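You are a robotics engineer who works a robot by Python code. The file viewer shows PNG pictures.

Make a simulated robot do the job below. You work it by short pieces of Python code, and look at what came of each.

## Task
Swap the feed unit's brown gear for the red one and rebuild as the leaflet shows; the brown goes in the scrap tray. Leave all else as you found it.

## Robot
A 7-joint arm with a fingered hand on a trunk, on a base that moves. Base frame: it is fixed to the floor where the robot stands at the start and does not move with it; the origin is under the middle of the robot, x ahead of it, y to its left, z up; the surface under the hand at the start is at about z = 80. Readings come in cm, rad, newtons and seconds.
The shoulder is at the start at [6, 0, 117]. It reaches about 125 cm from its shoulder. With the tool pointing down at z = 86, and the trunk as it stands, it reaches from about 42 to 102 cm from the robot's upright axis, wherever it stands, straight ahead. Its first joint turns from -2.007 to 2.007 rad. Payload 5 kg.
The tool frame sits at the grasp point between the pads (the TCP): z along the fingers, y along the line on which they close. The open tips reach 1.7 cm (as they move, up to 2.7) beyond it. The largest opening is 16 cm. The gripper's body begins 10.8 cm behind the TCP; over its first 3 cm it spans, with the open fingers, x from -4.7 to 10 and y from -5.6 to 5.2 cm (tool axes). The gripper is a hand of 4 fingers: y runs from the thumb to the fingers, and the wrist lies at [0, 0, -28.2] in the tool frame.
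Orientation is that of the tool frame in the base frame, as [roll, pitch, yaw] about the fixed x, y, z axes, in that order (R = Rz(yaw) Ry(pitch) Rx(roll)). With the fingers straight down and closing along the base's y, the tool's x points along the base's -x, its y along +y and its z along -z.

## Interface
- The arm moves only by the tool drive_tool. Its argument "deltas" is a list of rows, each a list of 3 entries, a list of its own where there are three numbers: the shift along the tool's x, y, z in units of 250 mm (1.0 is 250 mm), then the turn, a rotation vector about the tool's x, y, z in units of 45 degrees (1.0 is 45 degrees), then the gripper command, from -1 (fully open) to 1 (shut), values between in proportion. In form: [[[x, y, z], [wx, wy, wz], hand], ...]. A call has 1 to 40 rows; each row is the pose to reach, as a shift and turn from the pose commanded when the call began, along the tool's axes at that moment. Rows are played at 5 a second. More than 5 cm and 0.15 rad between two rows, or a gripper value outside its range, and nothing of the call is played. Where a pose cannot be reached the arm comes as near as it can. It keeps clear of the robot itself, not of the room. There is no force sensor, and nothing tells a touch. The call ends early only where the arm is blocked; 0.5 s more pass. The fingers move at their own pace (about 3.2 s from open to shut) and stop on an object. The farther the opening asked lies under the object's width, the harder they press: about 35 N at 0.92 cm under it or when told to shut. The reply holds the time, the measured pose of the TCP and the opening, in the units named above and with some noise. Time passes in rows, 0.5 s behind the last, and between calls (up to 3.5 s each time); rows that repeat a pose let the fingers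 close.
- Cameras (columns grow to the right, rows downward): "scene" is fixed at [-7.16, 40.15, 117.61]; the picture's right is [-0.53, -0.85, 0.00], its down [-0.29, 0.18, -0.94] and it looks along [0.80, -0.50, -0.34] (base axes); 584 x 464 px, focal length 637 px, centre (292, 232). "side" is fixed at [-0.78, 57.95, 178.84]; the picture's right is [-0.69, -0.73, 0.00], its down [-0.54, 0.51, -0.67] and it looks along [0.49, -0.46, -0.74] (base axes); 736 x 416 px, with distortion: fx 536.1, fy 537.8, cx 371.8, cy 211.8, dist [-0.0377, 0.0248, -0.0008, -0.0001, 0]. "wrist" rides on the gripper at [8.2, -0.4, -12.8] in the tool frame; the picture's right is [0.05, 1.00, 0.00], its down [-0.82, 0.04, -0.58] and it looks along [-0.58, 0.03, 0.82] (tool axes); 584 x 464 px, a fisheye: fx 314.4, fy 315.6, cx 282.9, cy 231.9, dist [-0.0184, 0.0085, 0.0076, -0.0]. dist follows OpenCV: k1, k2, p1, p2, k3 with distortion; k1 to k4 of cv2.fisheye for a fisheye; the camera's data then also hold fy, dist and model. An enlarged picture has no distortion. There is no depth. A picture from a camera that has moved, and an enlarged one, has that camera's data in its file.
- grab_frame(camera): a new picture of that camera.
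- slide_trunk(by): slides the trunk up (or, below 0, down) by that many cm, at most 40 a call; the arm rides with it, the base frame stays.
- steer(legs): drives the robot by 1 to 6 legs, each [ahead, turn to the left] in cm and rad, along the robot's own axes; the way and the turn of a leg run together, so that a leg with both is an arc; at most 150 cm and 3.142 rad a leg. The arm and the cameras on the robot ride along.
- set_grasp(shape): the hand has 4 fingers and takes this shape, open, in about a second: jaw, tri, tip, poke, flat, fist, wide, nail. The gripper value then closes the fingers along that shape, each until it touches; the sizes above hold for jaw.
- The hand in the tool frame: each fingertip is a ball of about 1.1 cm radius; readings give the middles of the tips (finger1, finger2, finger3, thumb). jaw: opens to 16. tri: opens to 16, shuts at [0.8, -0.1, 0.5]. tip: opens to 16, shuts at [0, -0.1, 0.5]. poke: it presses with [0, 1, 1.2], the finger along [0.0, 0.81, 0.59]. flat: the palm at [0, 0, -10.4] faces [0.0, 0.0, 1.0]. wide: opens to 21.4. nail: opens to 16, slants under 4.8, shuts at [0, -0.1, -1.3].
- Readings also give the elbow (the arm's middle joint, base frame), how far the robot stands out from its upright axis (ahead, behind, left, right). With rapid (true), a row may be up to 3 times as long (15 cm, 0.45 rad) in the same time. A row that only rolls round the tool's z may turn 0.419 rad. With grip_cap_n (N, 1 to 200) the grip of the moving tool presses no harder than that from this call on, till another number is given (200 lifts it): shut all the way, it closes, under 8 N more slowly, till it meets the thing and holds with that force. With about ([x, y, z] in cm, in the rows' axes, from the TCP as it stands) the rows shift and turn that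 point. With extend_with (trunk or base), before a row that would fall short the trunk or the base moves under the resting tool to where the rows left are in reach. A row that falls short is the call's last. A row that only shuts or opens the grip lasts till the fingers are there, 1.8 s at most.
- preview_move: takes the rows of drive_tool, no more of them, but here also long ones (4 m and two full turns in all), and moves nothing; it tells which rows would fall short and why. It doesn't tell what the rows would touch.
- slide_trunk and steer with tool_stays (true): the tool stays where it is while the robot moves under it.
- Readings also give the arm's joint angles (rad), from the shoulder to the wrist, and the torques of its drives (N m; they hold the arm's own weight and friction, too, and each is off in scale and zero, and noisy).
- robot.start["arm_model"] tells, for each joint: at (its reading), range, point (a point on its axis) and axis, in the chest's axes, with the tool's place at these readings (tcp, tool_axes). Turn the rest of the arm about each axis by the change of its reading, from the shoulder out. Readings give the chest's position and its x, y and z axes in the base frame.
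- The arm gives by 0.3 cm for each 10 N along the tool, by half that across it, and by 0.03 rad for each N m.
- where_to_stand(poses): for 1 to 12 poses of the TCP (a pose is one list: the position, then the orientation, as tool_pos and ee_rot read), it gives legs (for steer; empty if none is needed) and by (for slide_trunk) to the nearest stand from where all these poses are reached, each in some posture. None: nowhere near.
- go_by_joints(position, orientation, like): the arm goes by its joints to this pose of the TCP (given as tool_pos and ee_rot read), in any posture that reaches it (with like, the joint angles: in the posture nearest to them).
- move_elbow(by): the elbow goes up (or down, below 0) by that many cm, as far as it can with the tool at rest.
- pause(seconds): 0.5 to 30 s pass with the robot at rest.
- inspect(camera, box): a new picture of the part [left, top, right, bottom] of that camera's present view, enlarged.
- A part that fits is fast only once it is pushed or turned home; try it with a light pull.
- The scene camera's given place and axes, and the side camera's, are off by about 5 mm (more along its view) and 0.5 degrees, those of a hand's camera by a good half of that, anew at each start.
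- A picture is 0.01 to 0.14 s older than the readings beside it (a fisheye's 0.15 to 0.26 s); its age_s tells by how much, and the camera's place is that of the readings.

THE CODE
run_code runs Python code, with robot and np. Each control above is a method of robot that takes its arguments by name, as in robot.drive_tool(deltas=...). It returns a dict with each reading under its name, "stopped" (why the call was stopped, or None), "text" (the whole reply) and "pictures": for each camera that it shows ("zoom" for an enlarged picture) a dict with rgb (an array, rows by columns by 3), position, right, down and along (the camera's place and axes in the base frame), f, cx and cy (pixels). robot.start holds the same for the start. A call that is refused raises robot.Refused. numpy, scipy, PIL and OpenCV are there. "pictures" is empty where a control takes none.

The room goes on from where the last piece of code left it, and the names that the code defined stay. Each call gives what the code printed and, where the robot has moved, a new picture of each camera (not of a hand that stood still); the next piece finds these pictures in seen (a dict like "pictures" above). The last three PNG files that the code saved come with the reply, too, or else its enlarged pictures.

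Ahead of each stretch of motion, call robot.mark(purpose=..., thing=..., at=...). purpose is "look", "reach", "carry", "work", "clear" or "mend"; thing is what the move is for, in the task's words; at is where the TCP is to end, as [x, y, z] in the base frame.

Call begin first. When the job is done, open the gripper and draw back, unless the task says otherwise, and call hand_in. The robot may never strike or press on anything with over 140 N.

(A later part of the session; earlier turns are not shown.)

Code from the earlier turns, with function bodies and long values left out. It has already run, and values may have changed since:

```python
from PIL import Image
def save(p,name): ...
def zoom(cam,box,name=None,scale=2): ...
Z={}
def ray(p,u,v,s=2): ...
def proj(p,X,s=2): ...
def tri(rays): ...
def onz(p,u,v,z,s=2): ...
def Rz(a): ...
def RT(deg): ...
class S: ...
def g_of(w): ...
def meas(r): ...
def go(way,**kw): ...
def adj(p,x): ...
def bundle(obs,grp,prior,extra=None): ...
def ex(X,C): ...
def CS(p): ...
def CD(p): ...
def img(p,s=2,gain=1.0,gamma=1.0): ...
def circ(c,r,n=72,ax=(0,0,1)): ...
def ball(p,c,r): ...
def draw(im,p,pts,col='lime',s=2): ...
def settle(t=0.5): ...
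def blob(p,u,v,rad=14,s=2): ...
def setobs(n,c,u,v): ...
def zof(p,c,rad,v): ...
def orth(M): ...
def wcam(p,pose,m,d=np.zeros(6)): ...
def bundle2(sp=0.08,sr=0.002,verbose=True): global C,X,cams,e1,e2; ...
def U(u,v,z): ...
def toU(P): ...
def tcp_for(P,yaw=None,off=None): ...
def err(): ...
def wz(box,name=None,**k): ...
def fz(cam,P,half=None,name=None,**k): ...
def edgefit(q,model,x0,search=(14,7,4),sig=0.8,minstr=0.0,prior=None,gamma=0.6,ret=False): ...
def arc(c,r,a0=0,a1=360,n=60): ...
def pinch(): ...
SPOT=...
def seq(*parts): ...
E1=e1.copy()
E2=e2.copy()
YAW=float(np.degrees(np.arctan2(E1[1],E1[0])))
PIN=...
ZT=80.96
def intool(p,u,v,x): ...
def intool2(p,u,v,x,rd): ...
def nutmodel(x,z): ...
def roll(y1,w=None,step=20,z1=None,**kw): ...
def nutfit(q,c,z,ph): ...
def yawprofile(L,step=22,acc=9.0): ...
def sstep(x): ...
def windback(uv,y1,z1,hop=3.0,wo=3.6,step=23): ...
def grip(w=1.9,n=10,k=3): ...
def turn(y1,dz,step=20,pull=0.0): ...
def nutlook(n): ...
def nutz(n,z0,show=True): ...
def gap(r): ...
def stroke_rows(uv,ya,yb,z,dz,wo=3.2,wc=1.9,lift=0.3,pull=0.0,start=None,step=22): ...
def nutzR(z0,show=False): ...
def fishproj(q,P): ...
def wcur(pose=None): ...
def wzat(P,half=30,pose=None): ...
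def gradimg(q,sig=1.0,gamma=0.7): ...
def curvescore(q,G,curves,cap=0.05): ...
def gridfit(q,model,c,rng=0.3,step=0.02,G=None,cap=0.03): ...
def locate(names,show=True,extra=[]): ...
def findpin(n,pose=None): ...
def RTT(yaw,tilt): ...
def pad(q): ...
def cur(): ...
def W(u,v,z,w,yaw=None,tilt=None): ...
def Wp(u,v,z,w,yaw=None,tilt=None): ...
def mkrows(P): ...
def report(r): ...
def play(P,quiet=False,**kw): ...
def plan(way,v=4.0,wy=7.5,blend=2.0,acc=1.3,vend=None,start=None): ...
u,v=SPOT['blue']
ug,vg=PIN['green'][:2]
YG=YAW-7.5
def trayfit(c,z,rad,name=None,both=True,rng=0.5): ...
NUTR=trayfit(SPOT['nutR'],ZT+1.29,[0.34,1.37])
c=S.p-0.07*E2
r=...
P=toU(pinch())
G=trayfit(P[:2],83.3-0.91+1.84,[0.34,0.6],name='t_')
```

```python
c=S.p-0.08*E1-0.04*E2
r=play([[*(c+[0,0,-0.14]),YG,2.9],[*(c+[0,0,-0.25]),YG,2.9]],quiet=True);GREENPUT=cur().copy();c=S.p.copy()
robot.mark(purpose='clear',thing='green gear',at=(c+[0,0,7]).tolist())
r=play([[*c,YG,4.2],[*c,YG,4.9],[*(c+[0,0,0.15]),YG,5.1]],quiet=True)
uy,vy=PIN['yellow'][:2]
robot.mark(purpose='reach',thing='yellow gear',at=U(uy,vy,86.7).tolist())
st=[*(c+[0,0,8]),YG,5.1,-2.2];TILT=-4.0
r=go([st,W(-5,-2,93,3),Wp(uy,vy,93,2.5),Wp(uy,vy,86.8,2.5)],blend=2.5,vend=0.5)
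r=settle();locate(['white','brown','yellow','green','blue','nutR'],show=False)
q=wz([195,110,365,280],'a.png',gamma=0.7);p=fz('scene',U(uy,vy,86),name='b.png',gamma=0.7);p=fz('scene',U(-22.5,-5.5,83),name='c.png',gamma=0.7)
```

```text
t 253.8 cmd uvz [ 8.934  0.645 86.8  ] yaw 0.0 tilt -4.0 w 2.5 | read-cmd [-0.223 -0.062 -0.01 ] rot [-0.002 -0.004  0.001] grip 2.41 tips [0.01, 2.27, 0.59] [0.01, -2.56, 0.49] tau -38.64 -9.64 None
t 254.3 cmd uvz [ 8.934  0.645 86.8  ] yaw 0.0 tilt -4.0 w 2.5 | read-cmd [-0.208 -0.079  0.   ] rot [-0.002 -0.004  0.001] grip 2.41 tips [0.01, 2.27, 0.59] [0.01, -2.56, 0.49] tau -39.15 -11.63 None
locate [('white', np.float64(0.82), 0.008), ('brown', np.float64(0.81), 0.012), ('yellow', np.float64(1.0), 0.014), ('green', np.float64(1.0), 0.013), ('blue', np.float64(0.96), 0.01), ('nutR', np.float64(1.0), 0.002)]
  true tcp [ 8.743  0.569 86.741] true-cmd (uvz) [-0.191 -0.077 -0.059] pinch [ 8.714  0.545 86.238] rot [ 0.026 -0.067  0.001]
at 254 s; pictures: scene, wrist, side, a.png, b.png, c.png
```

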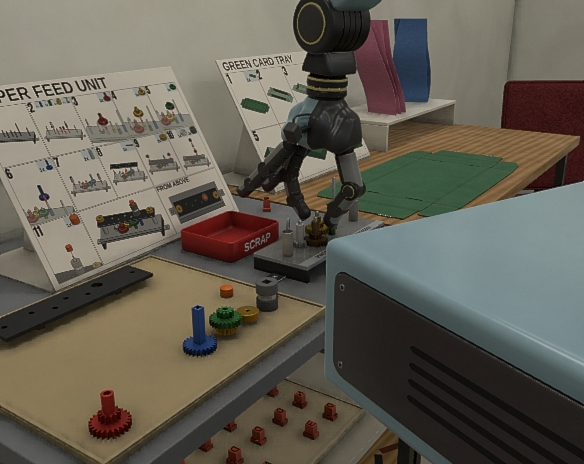

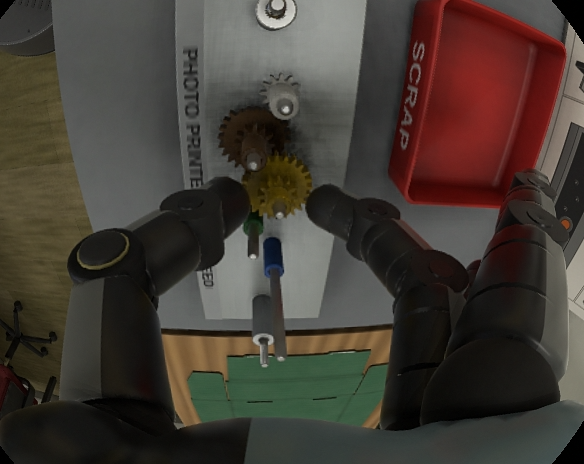

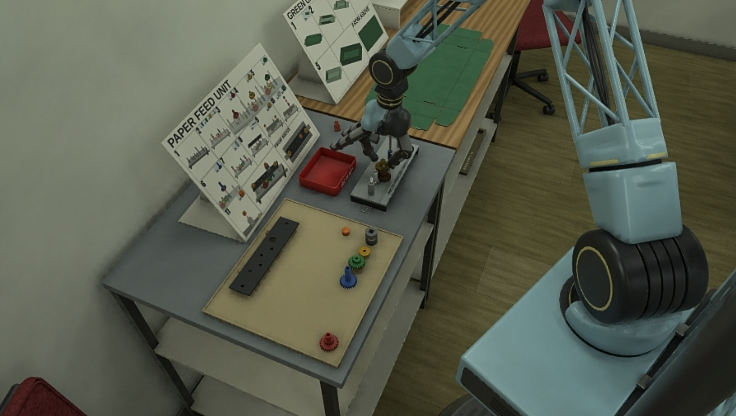

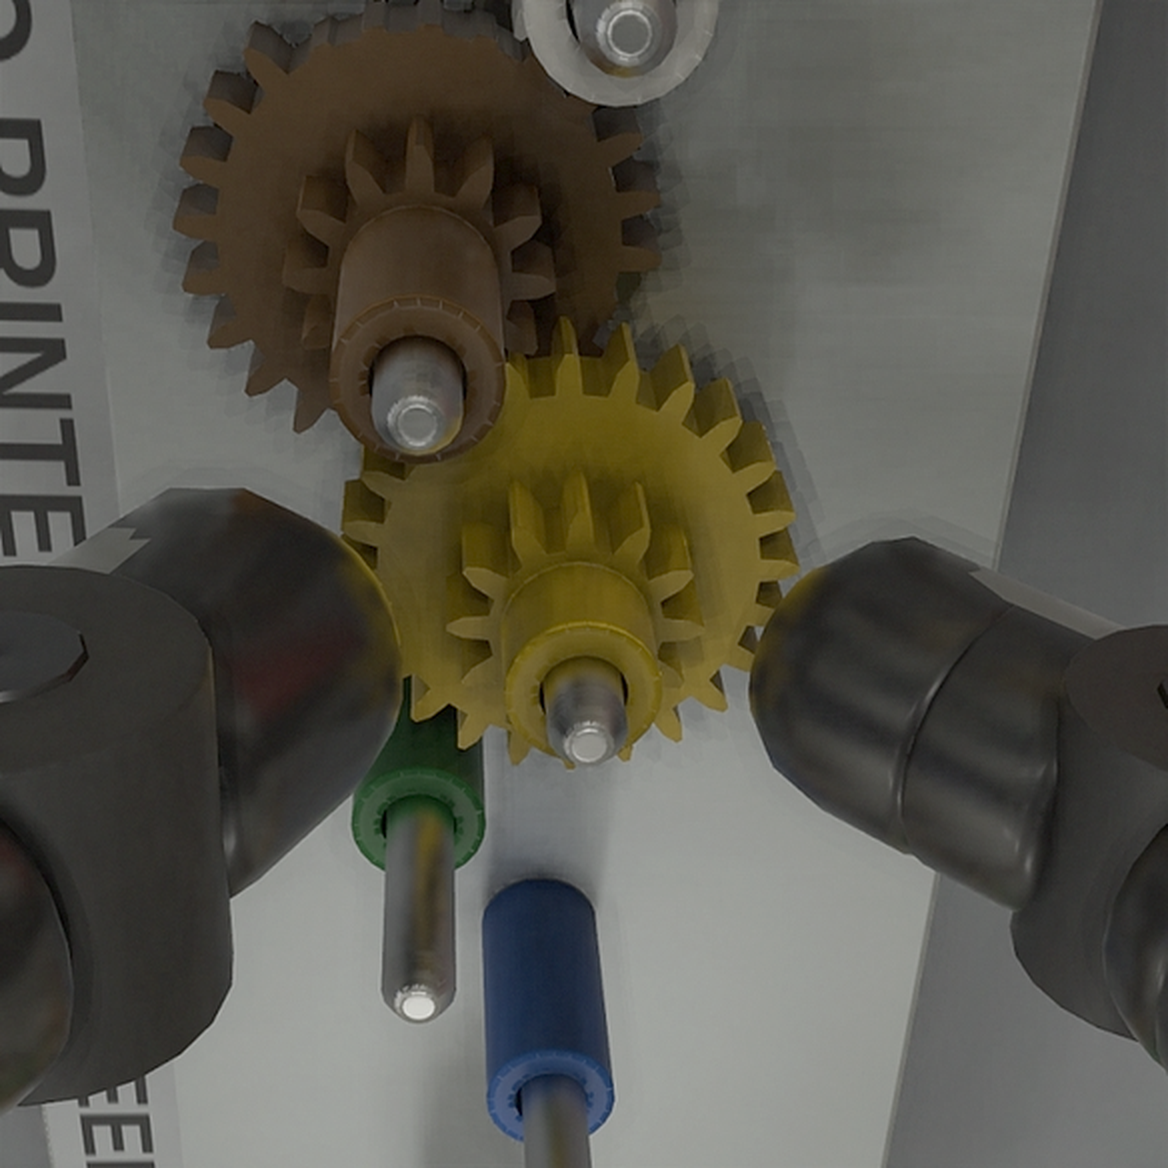

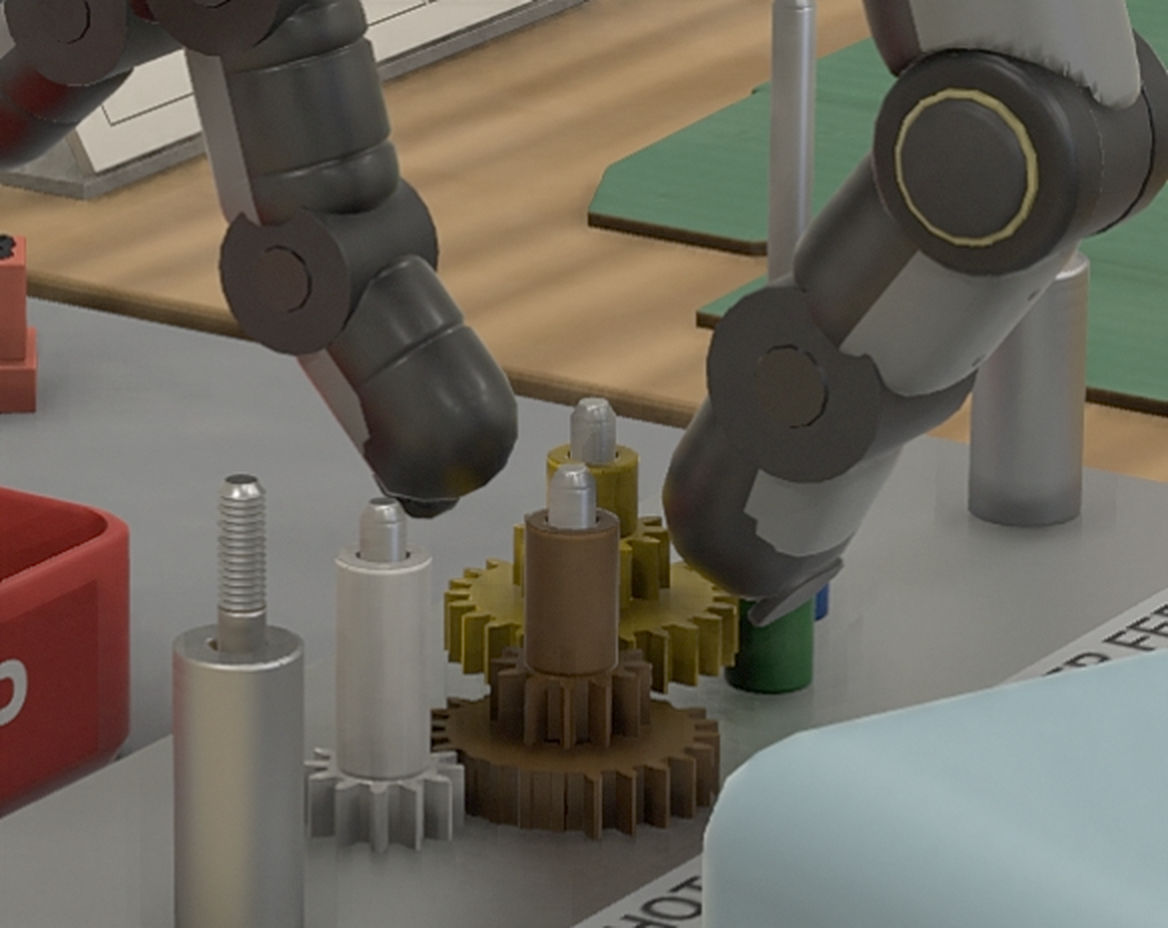

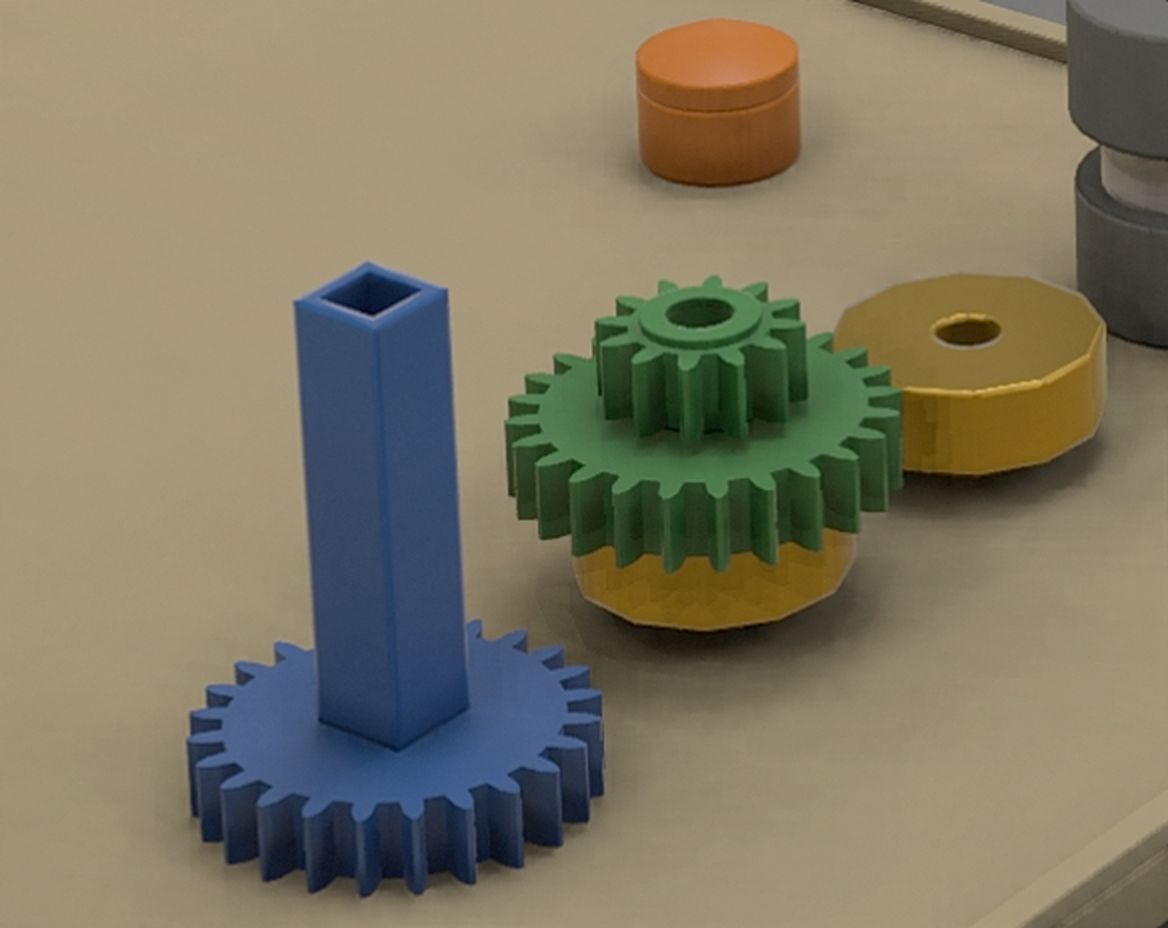

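```python
import inspect as _i
q=wz([205,110,355,260],'a.png',gamma=0.6)
p=fz('scene',U(8.9,0.6,86),name='b.png',gamma=0.7)
Image.fromarray(robot.grab_frame(camera='side')['pictures']['side']['rgb']).resize((1472,832)).save('c.png')
```

```text
at 254 s; pictures: a.png, b.png, c.png
```

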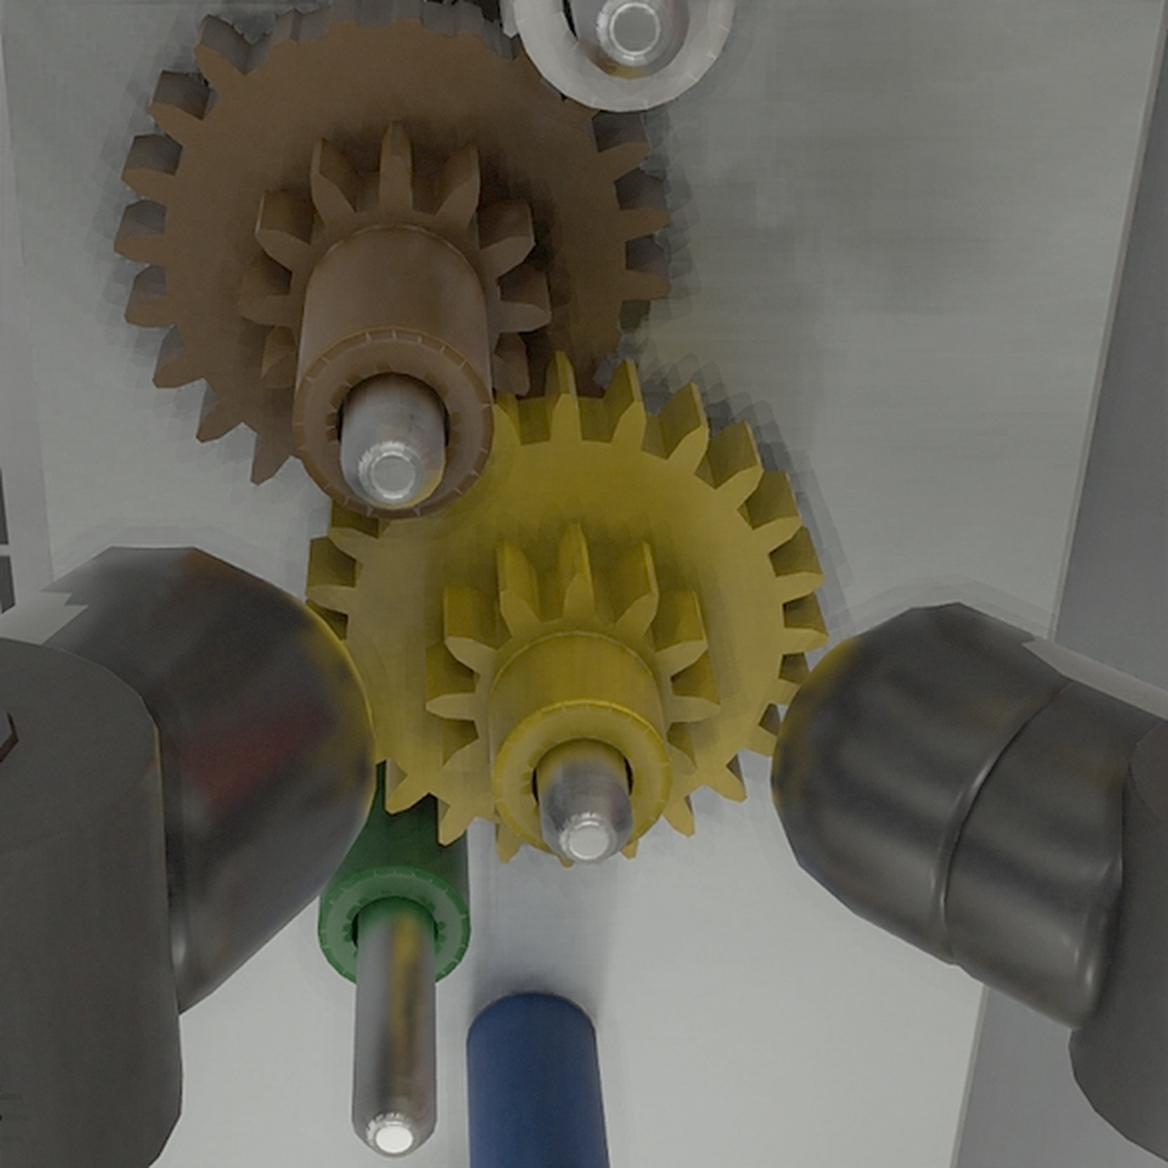

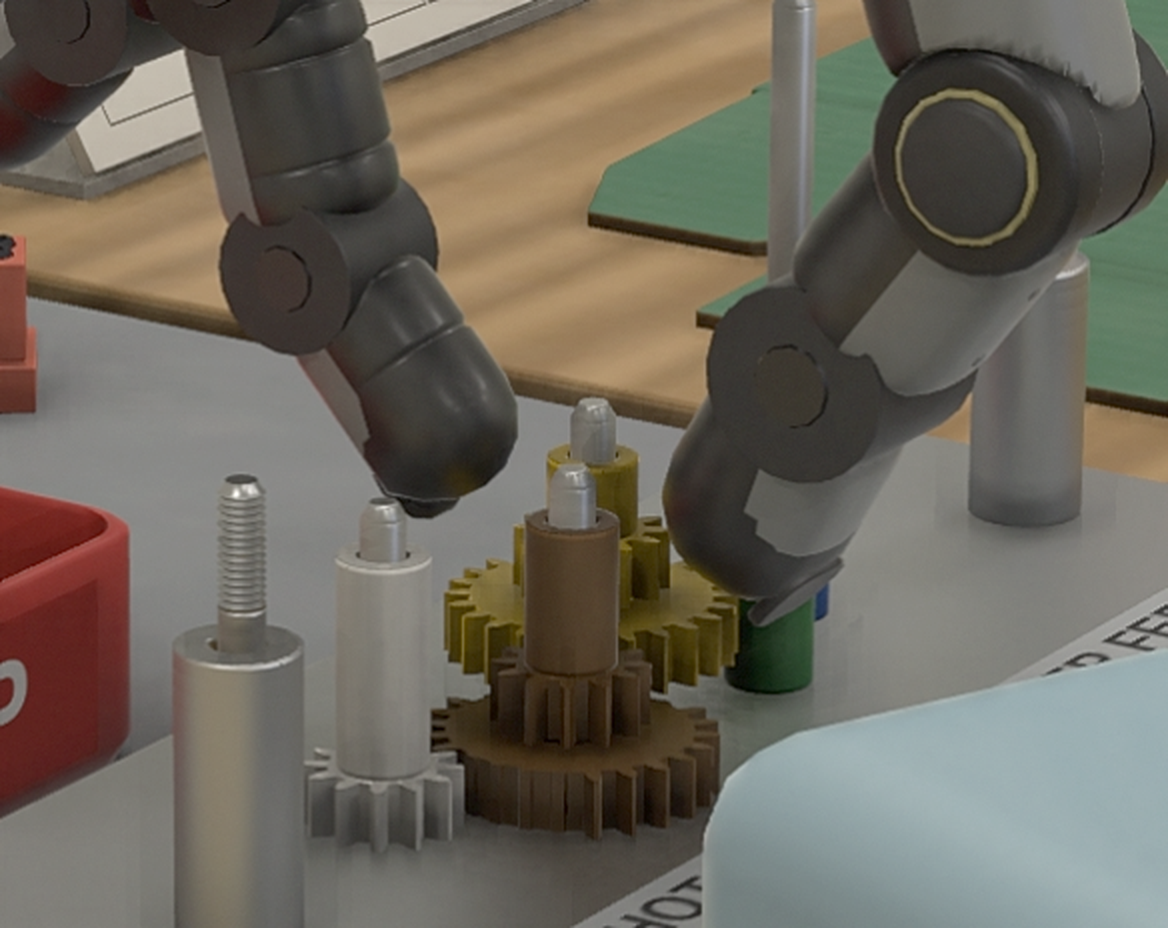

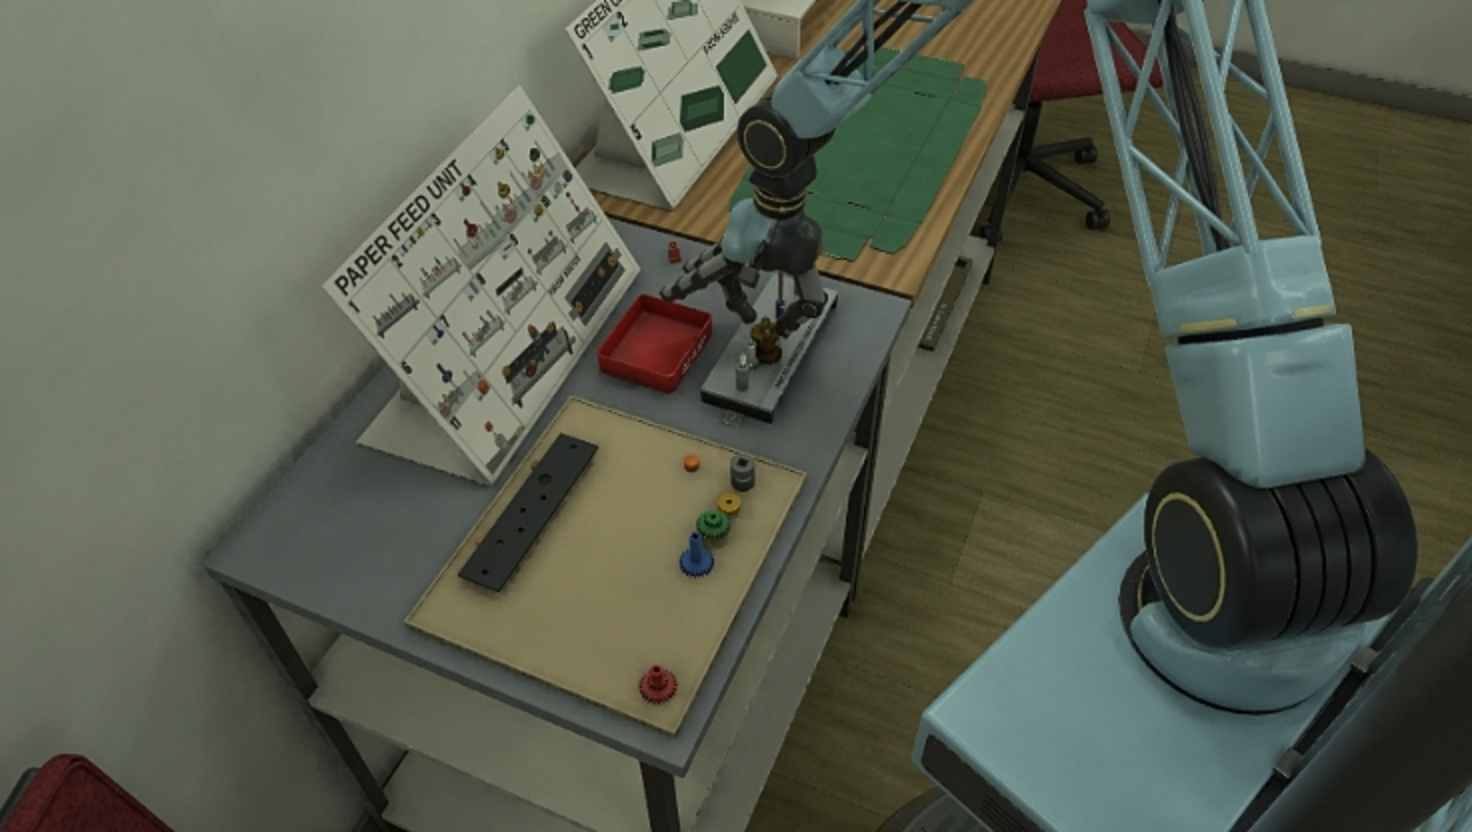

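```python
u0,v0,z0=toU(S.p)
robot.mark(purpose='reach',thing='yellow gear',at=[float(a) for a in U(u0+0.17,v0+0.07,z0-0.05)])
r=play([W(u0+0.12,v0+0.05,z0-0.03,2.2),W(u0+0.17,v0+0.07,z0-0.05,1.6),W(u0+0.17,v0+0.07,z0-0.05,0.8),W(u0+0.17,v0+0.07,z0-0.05,0.0),W(u0+0.17,v0+0.07,z0-0.05,0.0)],grip_cap_n=10)
print(gap(r))
locate(['white','brown','yellow','green'])
YELGRIP=(cur(),S.true)
q=wz([205,110,355,260],'a.png',gamma=0.6); Z['yelgrip']=q
p=fz('scene',U(8.9,0.6,86),name='b.png',gamma=0.7)
```

```text
t 256.6 cmd uvz [ 9.104  0.715 86.75 ] yaw 0.0 tilt -4.0 w 0.0 | read-cmd [-0.077 -0.007 -0.02 ] rot [-0.002 -0.004  0.001] grip 1.06 tips [0.0, 1.35, 0.48] [0.01, -1.72, 0.35] tau -37.4 -12.23 None
3.0700000000000003
locate [('white', np.float64(0.88), 0.009), ('brown', np.float64(0.84), 0.011), ('yellow', np.float64(1.0), 0.009), ('green', np.float64(1.0), 0.006)]
  true tcp [ 8.951  0.695 86.68 ] true-cmd (uvz) [-0.153 -0.021 -0.07 ] pinch [ 8.922  0.671 86.177] rot [ 0.026 -0.068 -0.   ]
at 257 s; pictures: scene, wrist, side, pins.png, a.png, b.png
```

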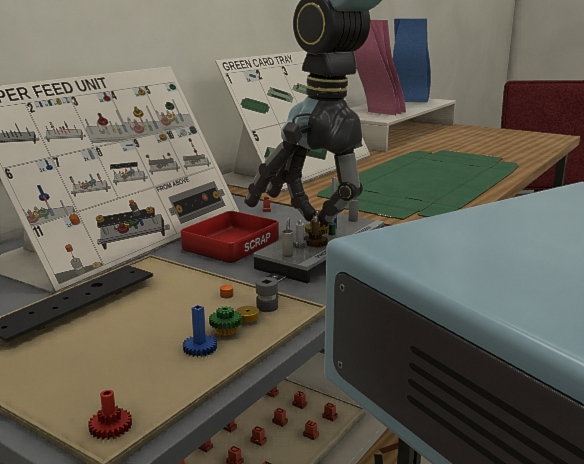

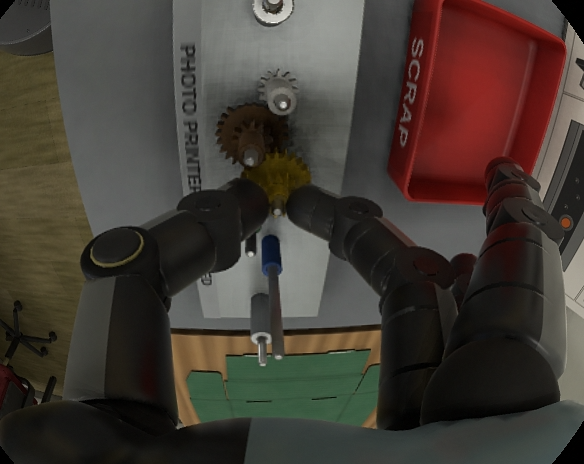

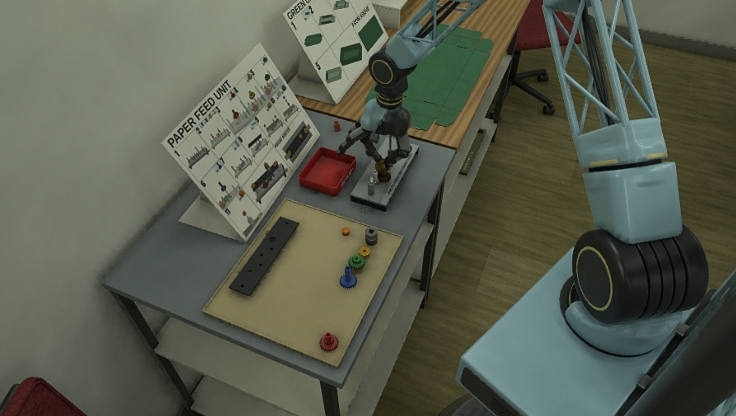

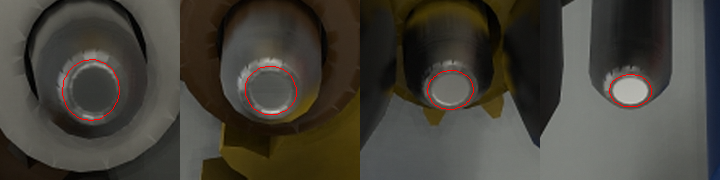

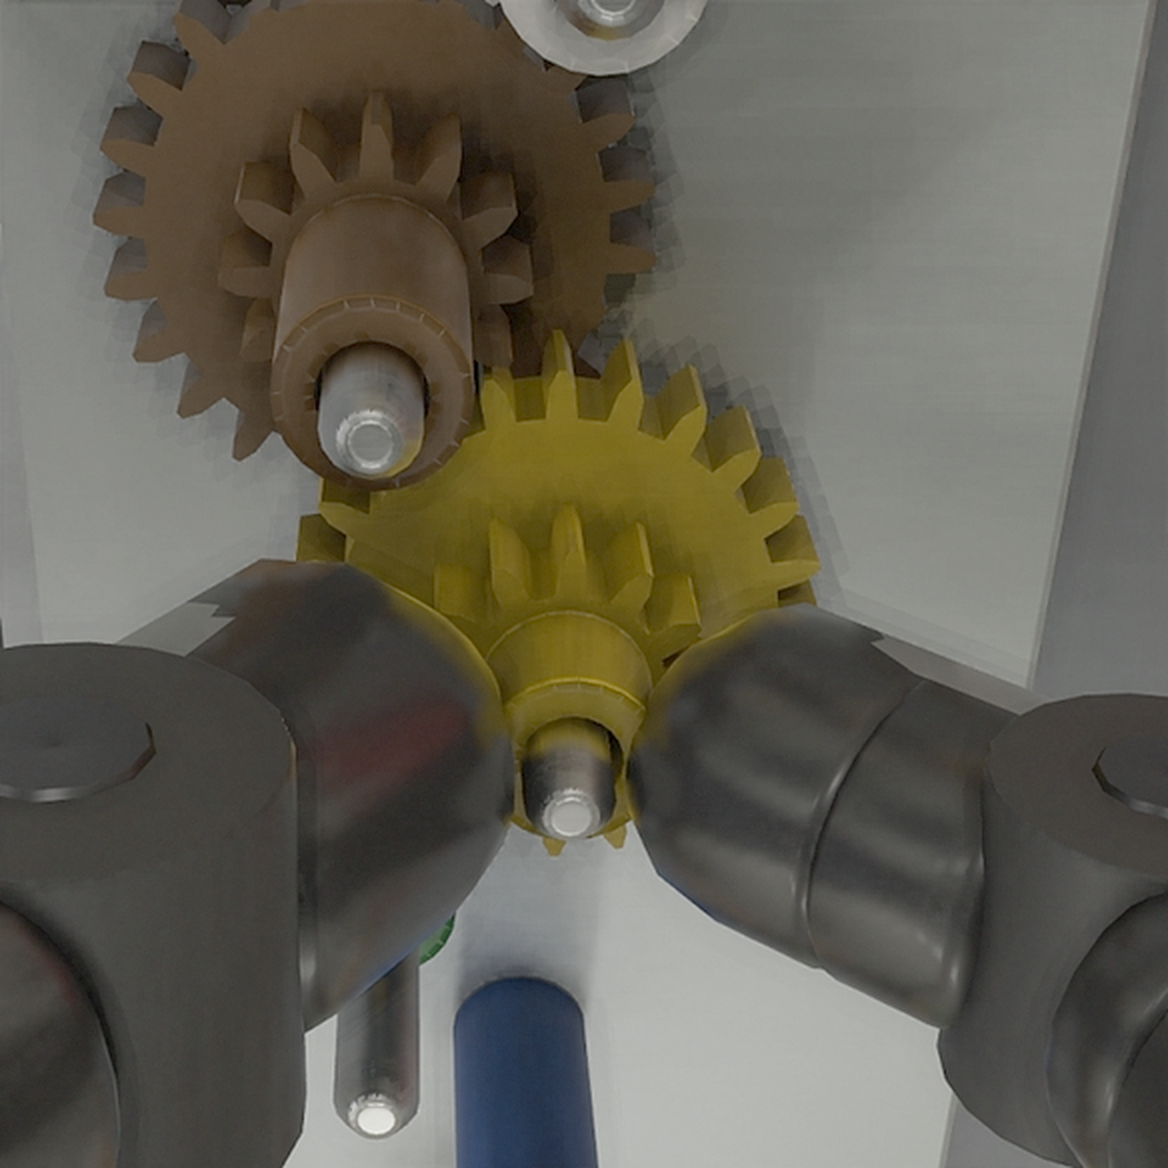

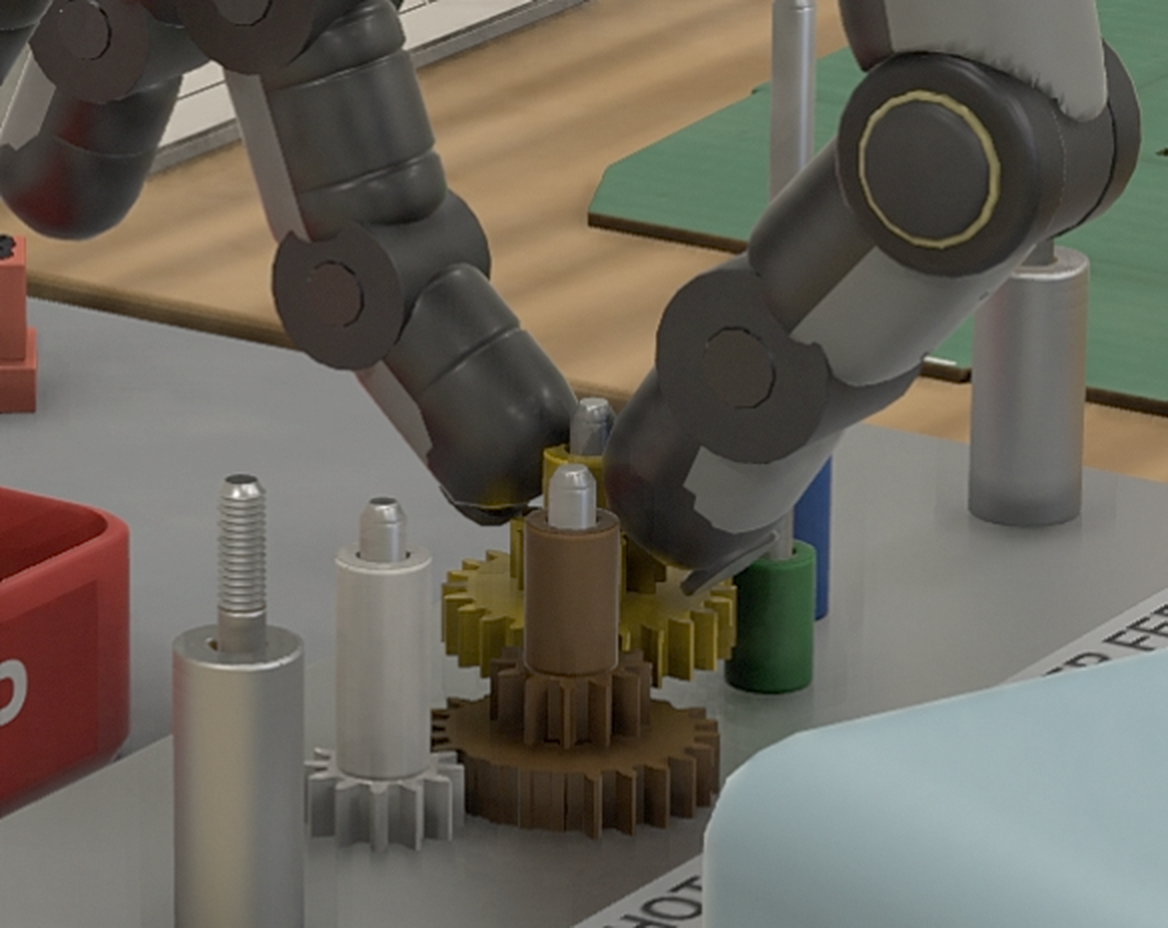

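```python
u0,v0,z0=toU(S.p)
robot.mark(purpose='carry',thing='yellow gear',at=[float(a) for a in U(-30,-5.5,84.05)])
r=go([W(u0-0.01,v0-0.03,z0+0.6,0),W(u0-0.01,v0-0.03,z0+5.6,0)],v=0.9,acc=0.3,blend=0.1)
print(gap(r))
q=wz([205,110,355,260],'a.png',gamma=0.6); Z['yelheld']=q
p=fz('scene',U(8.9,0.6,88.5),name='b.png',gamma=0.7)
```

```text
t 258.9 cmd uvz [ 9.094  0.685 92.35 ] yaw 0.0 tilt -4.0 w 0.0 | read-cmd [0.071 0.116 0.09 ] rot [-0.002 -0.004  0.001] grip 0.97 tips [-0.05, 1.36, 0.67] [0.01, -1.72, 0.35] tau -35.92 -12.4 None
3.08
at 259 s; pictures: scene, wrist, side, a.png, b.png
```

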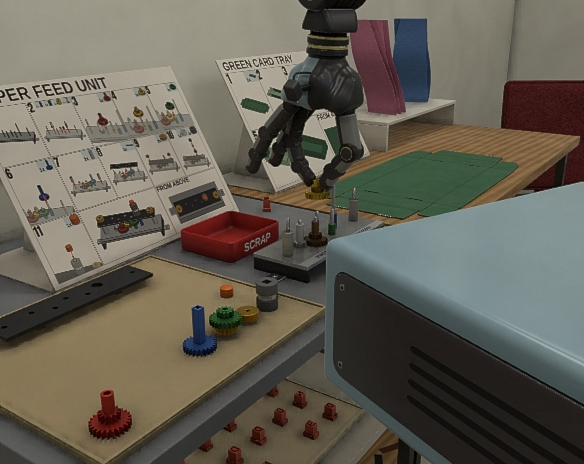

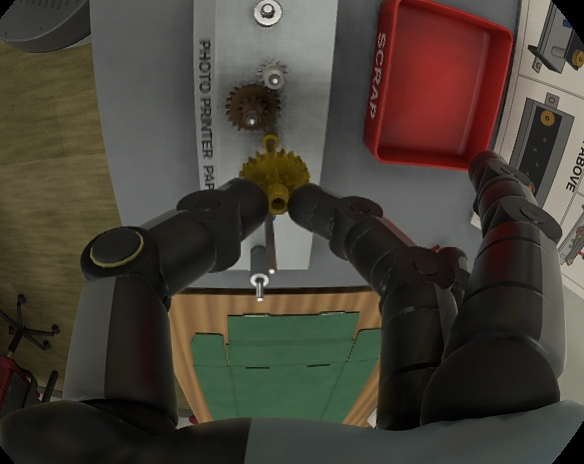

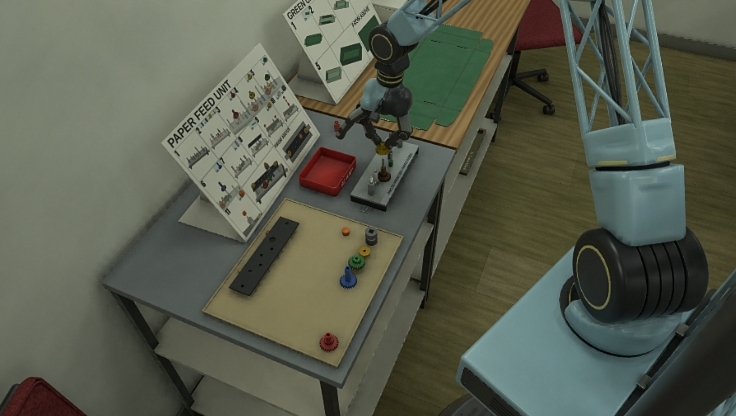

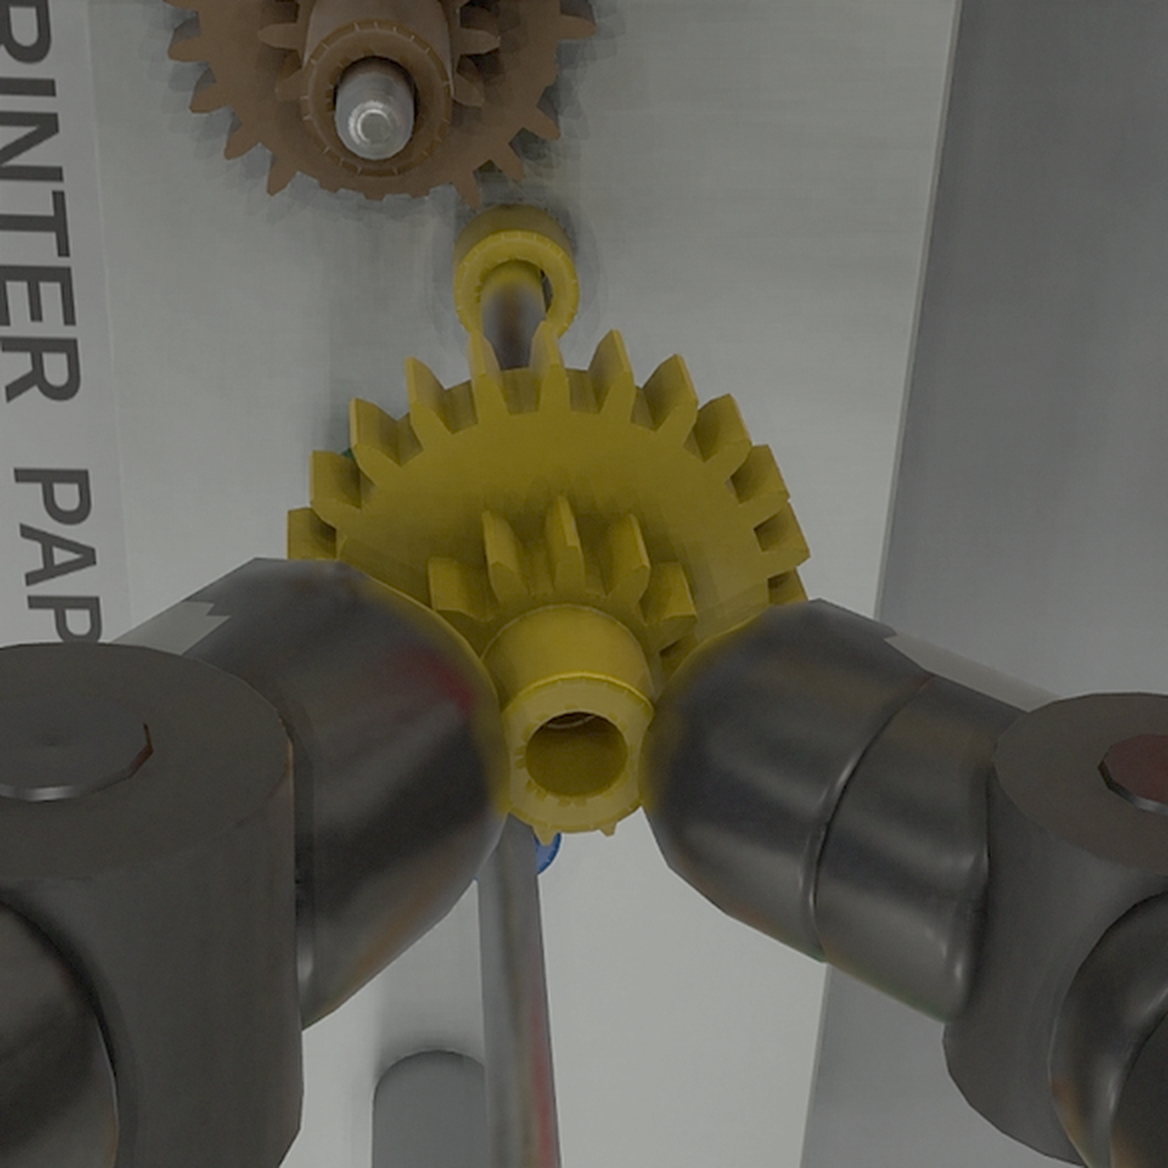

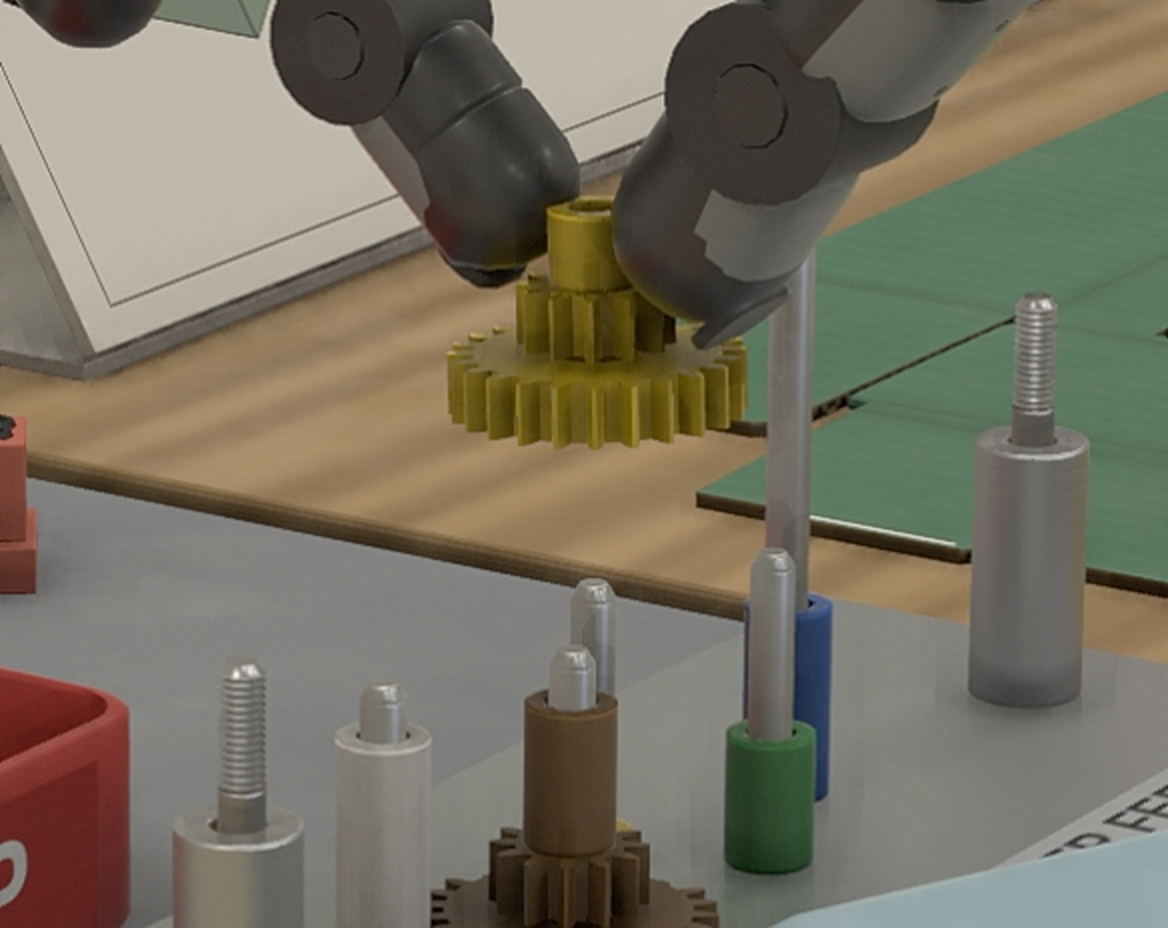

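```python
r=go([W(3,0,93.0,0),W(-30,-5.5,91.5,0),W(-30,-5.5,84.08,0)],v=4.0,blend=4.0,acc=1.2,vend=0.35)
print(gap(r))
p=fz('scene',U(-30,-5.5,82.5),name='b.png',gamma=0.7)
q=wz([205,110,355,260],'a.png',gamma=0.6)
P=trayfit((-30.1,-5.5),83.7,[0.62,0.34],rng=0.5)
```

```text
t 263.0 cmd uvz [-30.    -5.5   84.08] yaw 0.0 tilt -4.0 w 0.0 | read-cmd [ 0.137 -0.052 -0.15 ] rot [0.003 0.004 0.002] grip 1.11 tips [0.03, 1.43, 0.52] [0.01, -1.72, 0.35] tau -30.07 -6.19 None
3.15
  trayfit [(array([-30.139,  -5.663]), np.float64(0.64)), (array([-30.132,  -5.536]), np.float64(0.89))] tri [-30.041  -5.51   83.588] 0.032
at 263 s; pictures: scene, wrist, side, b.png, a.png
```

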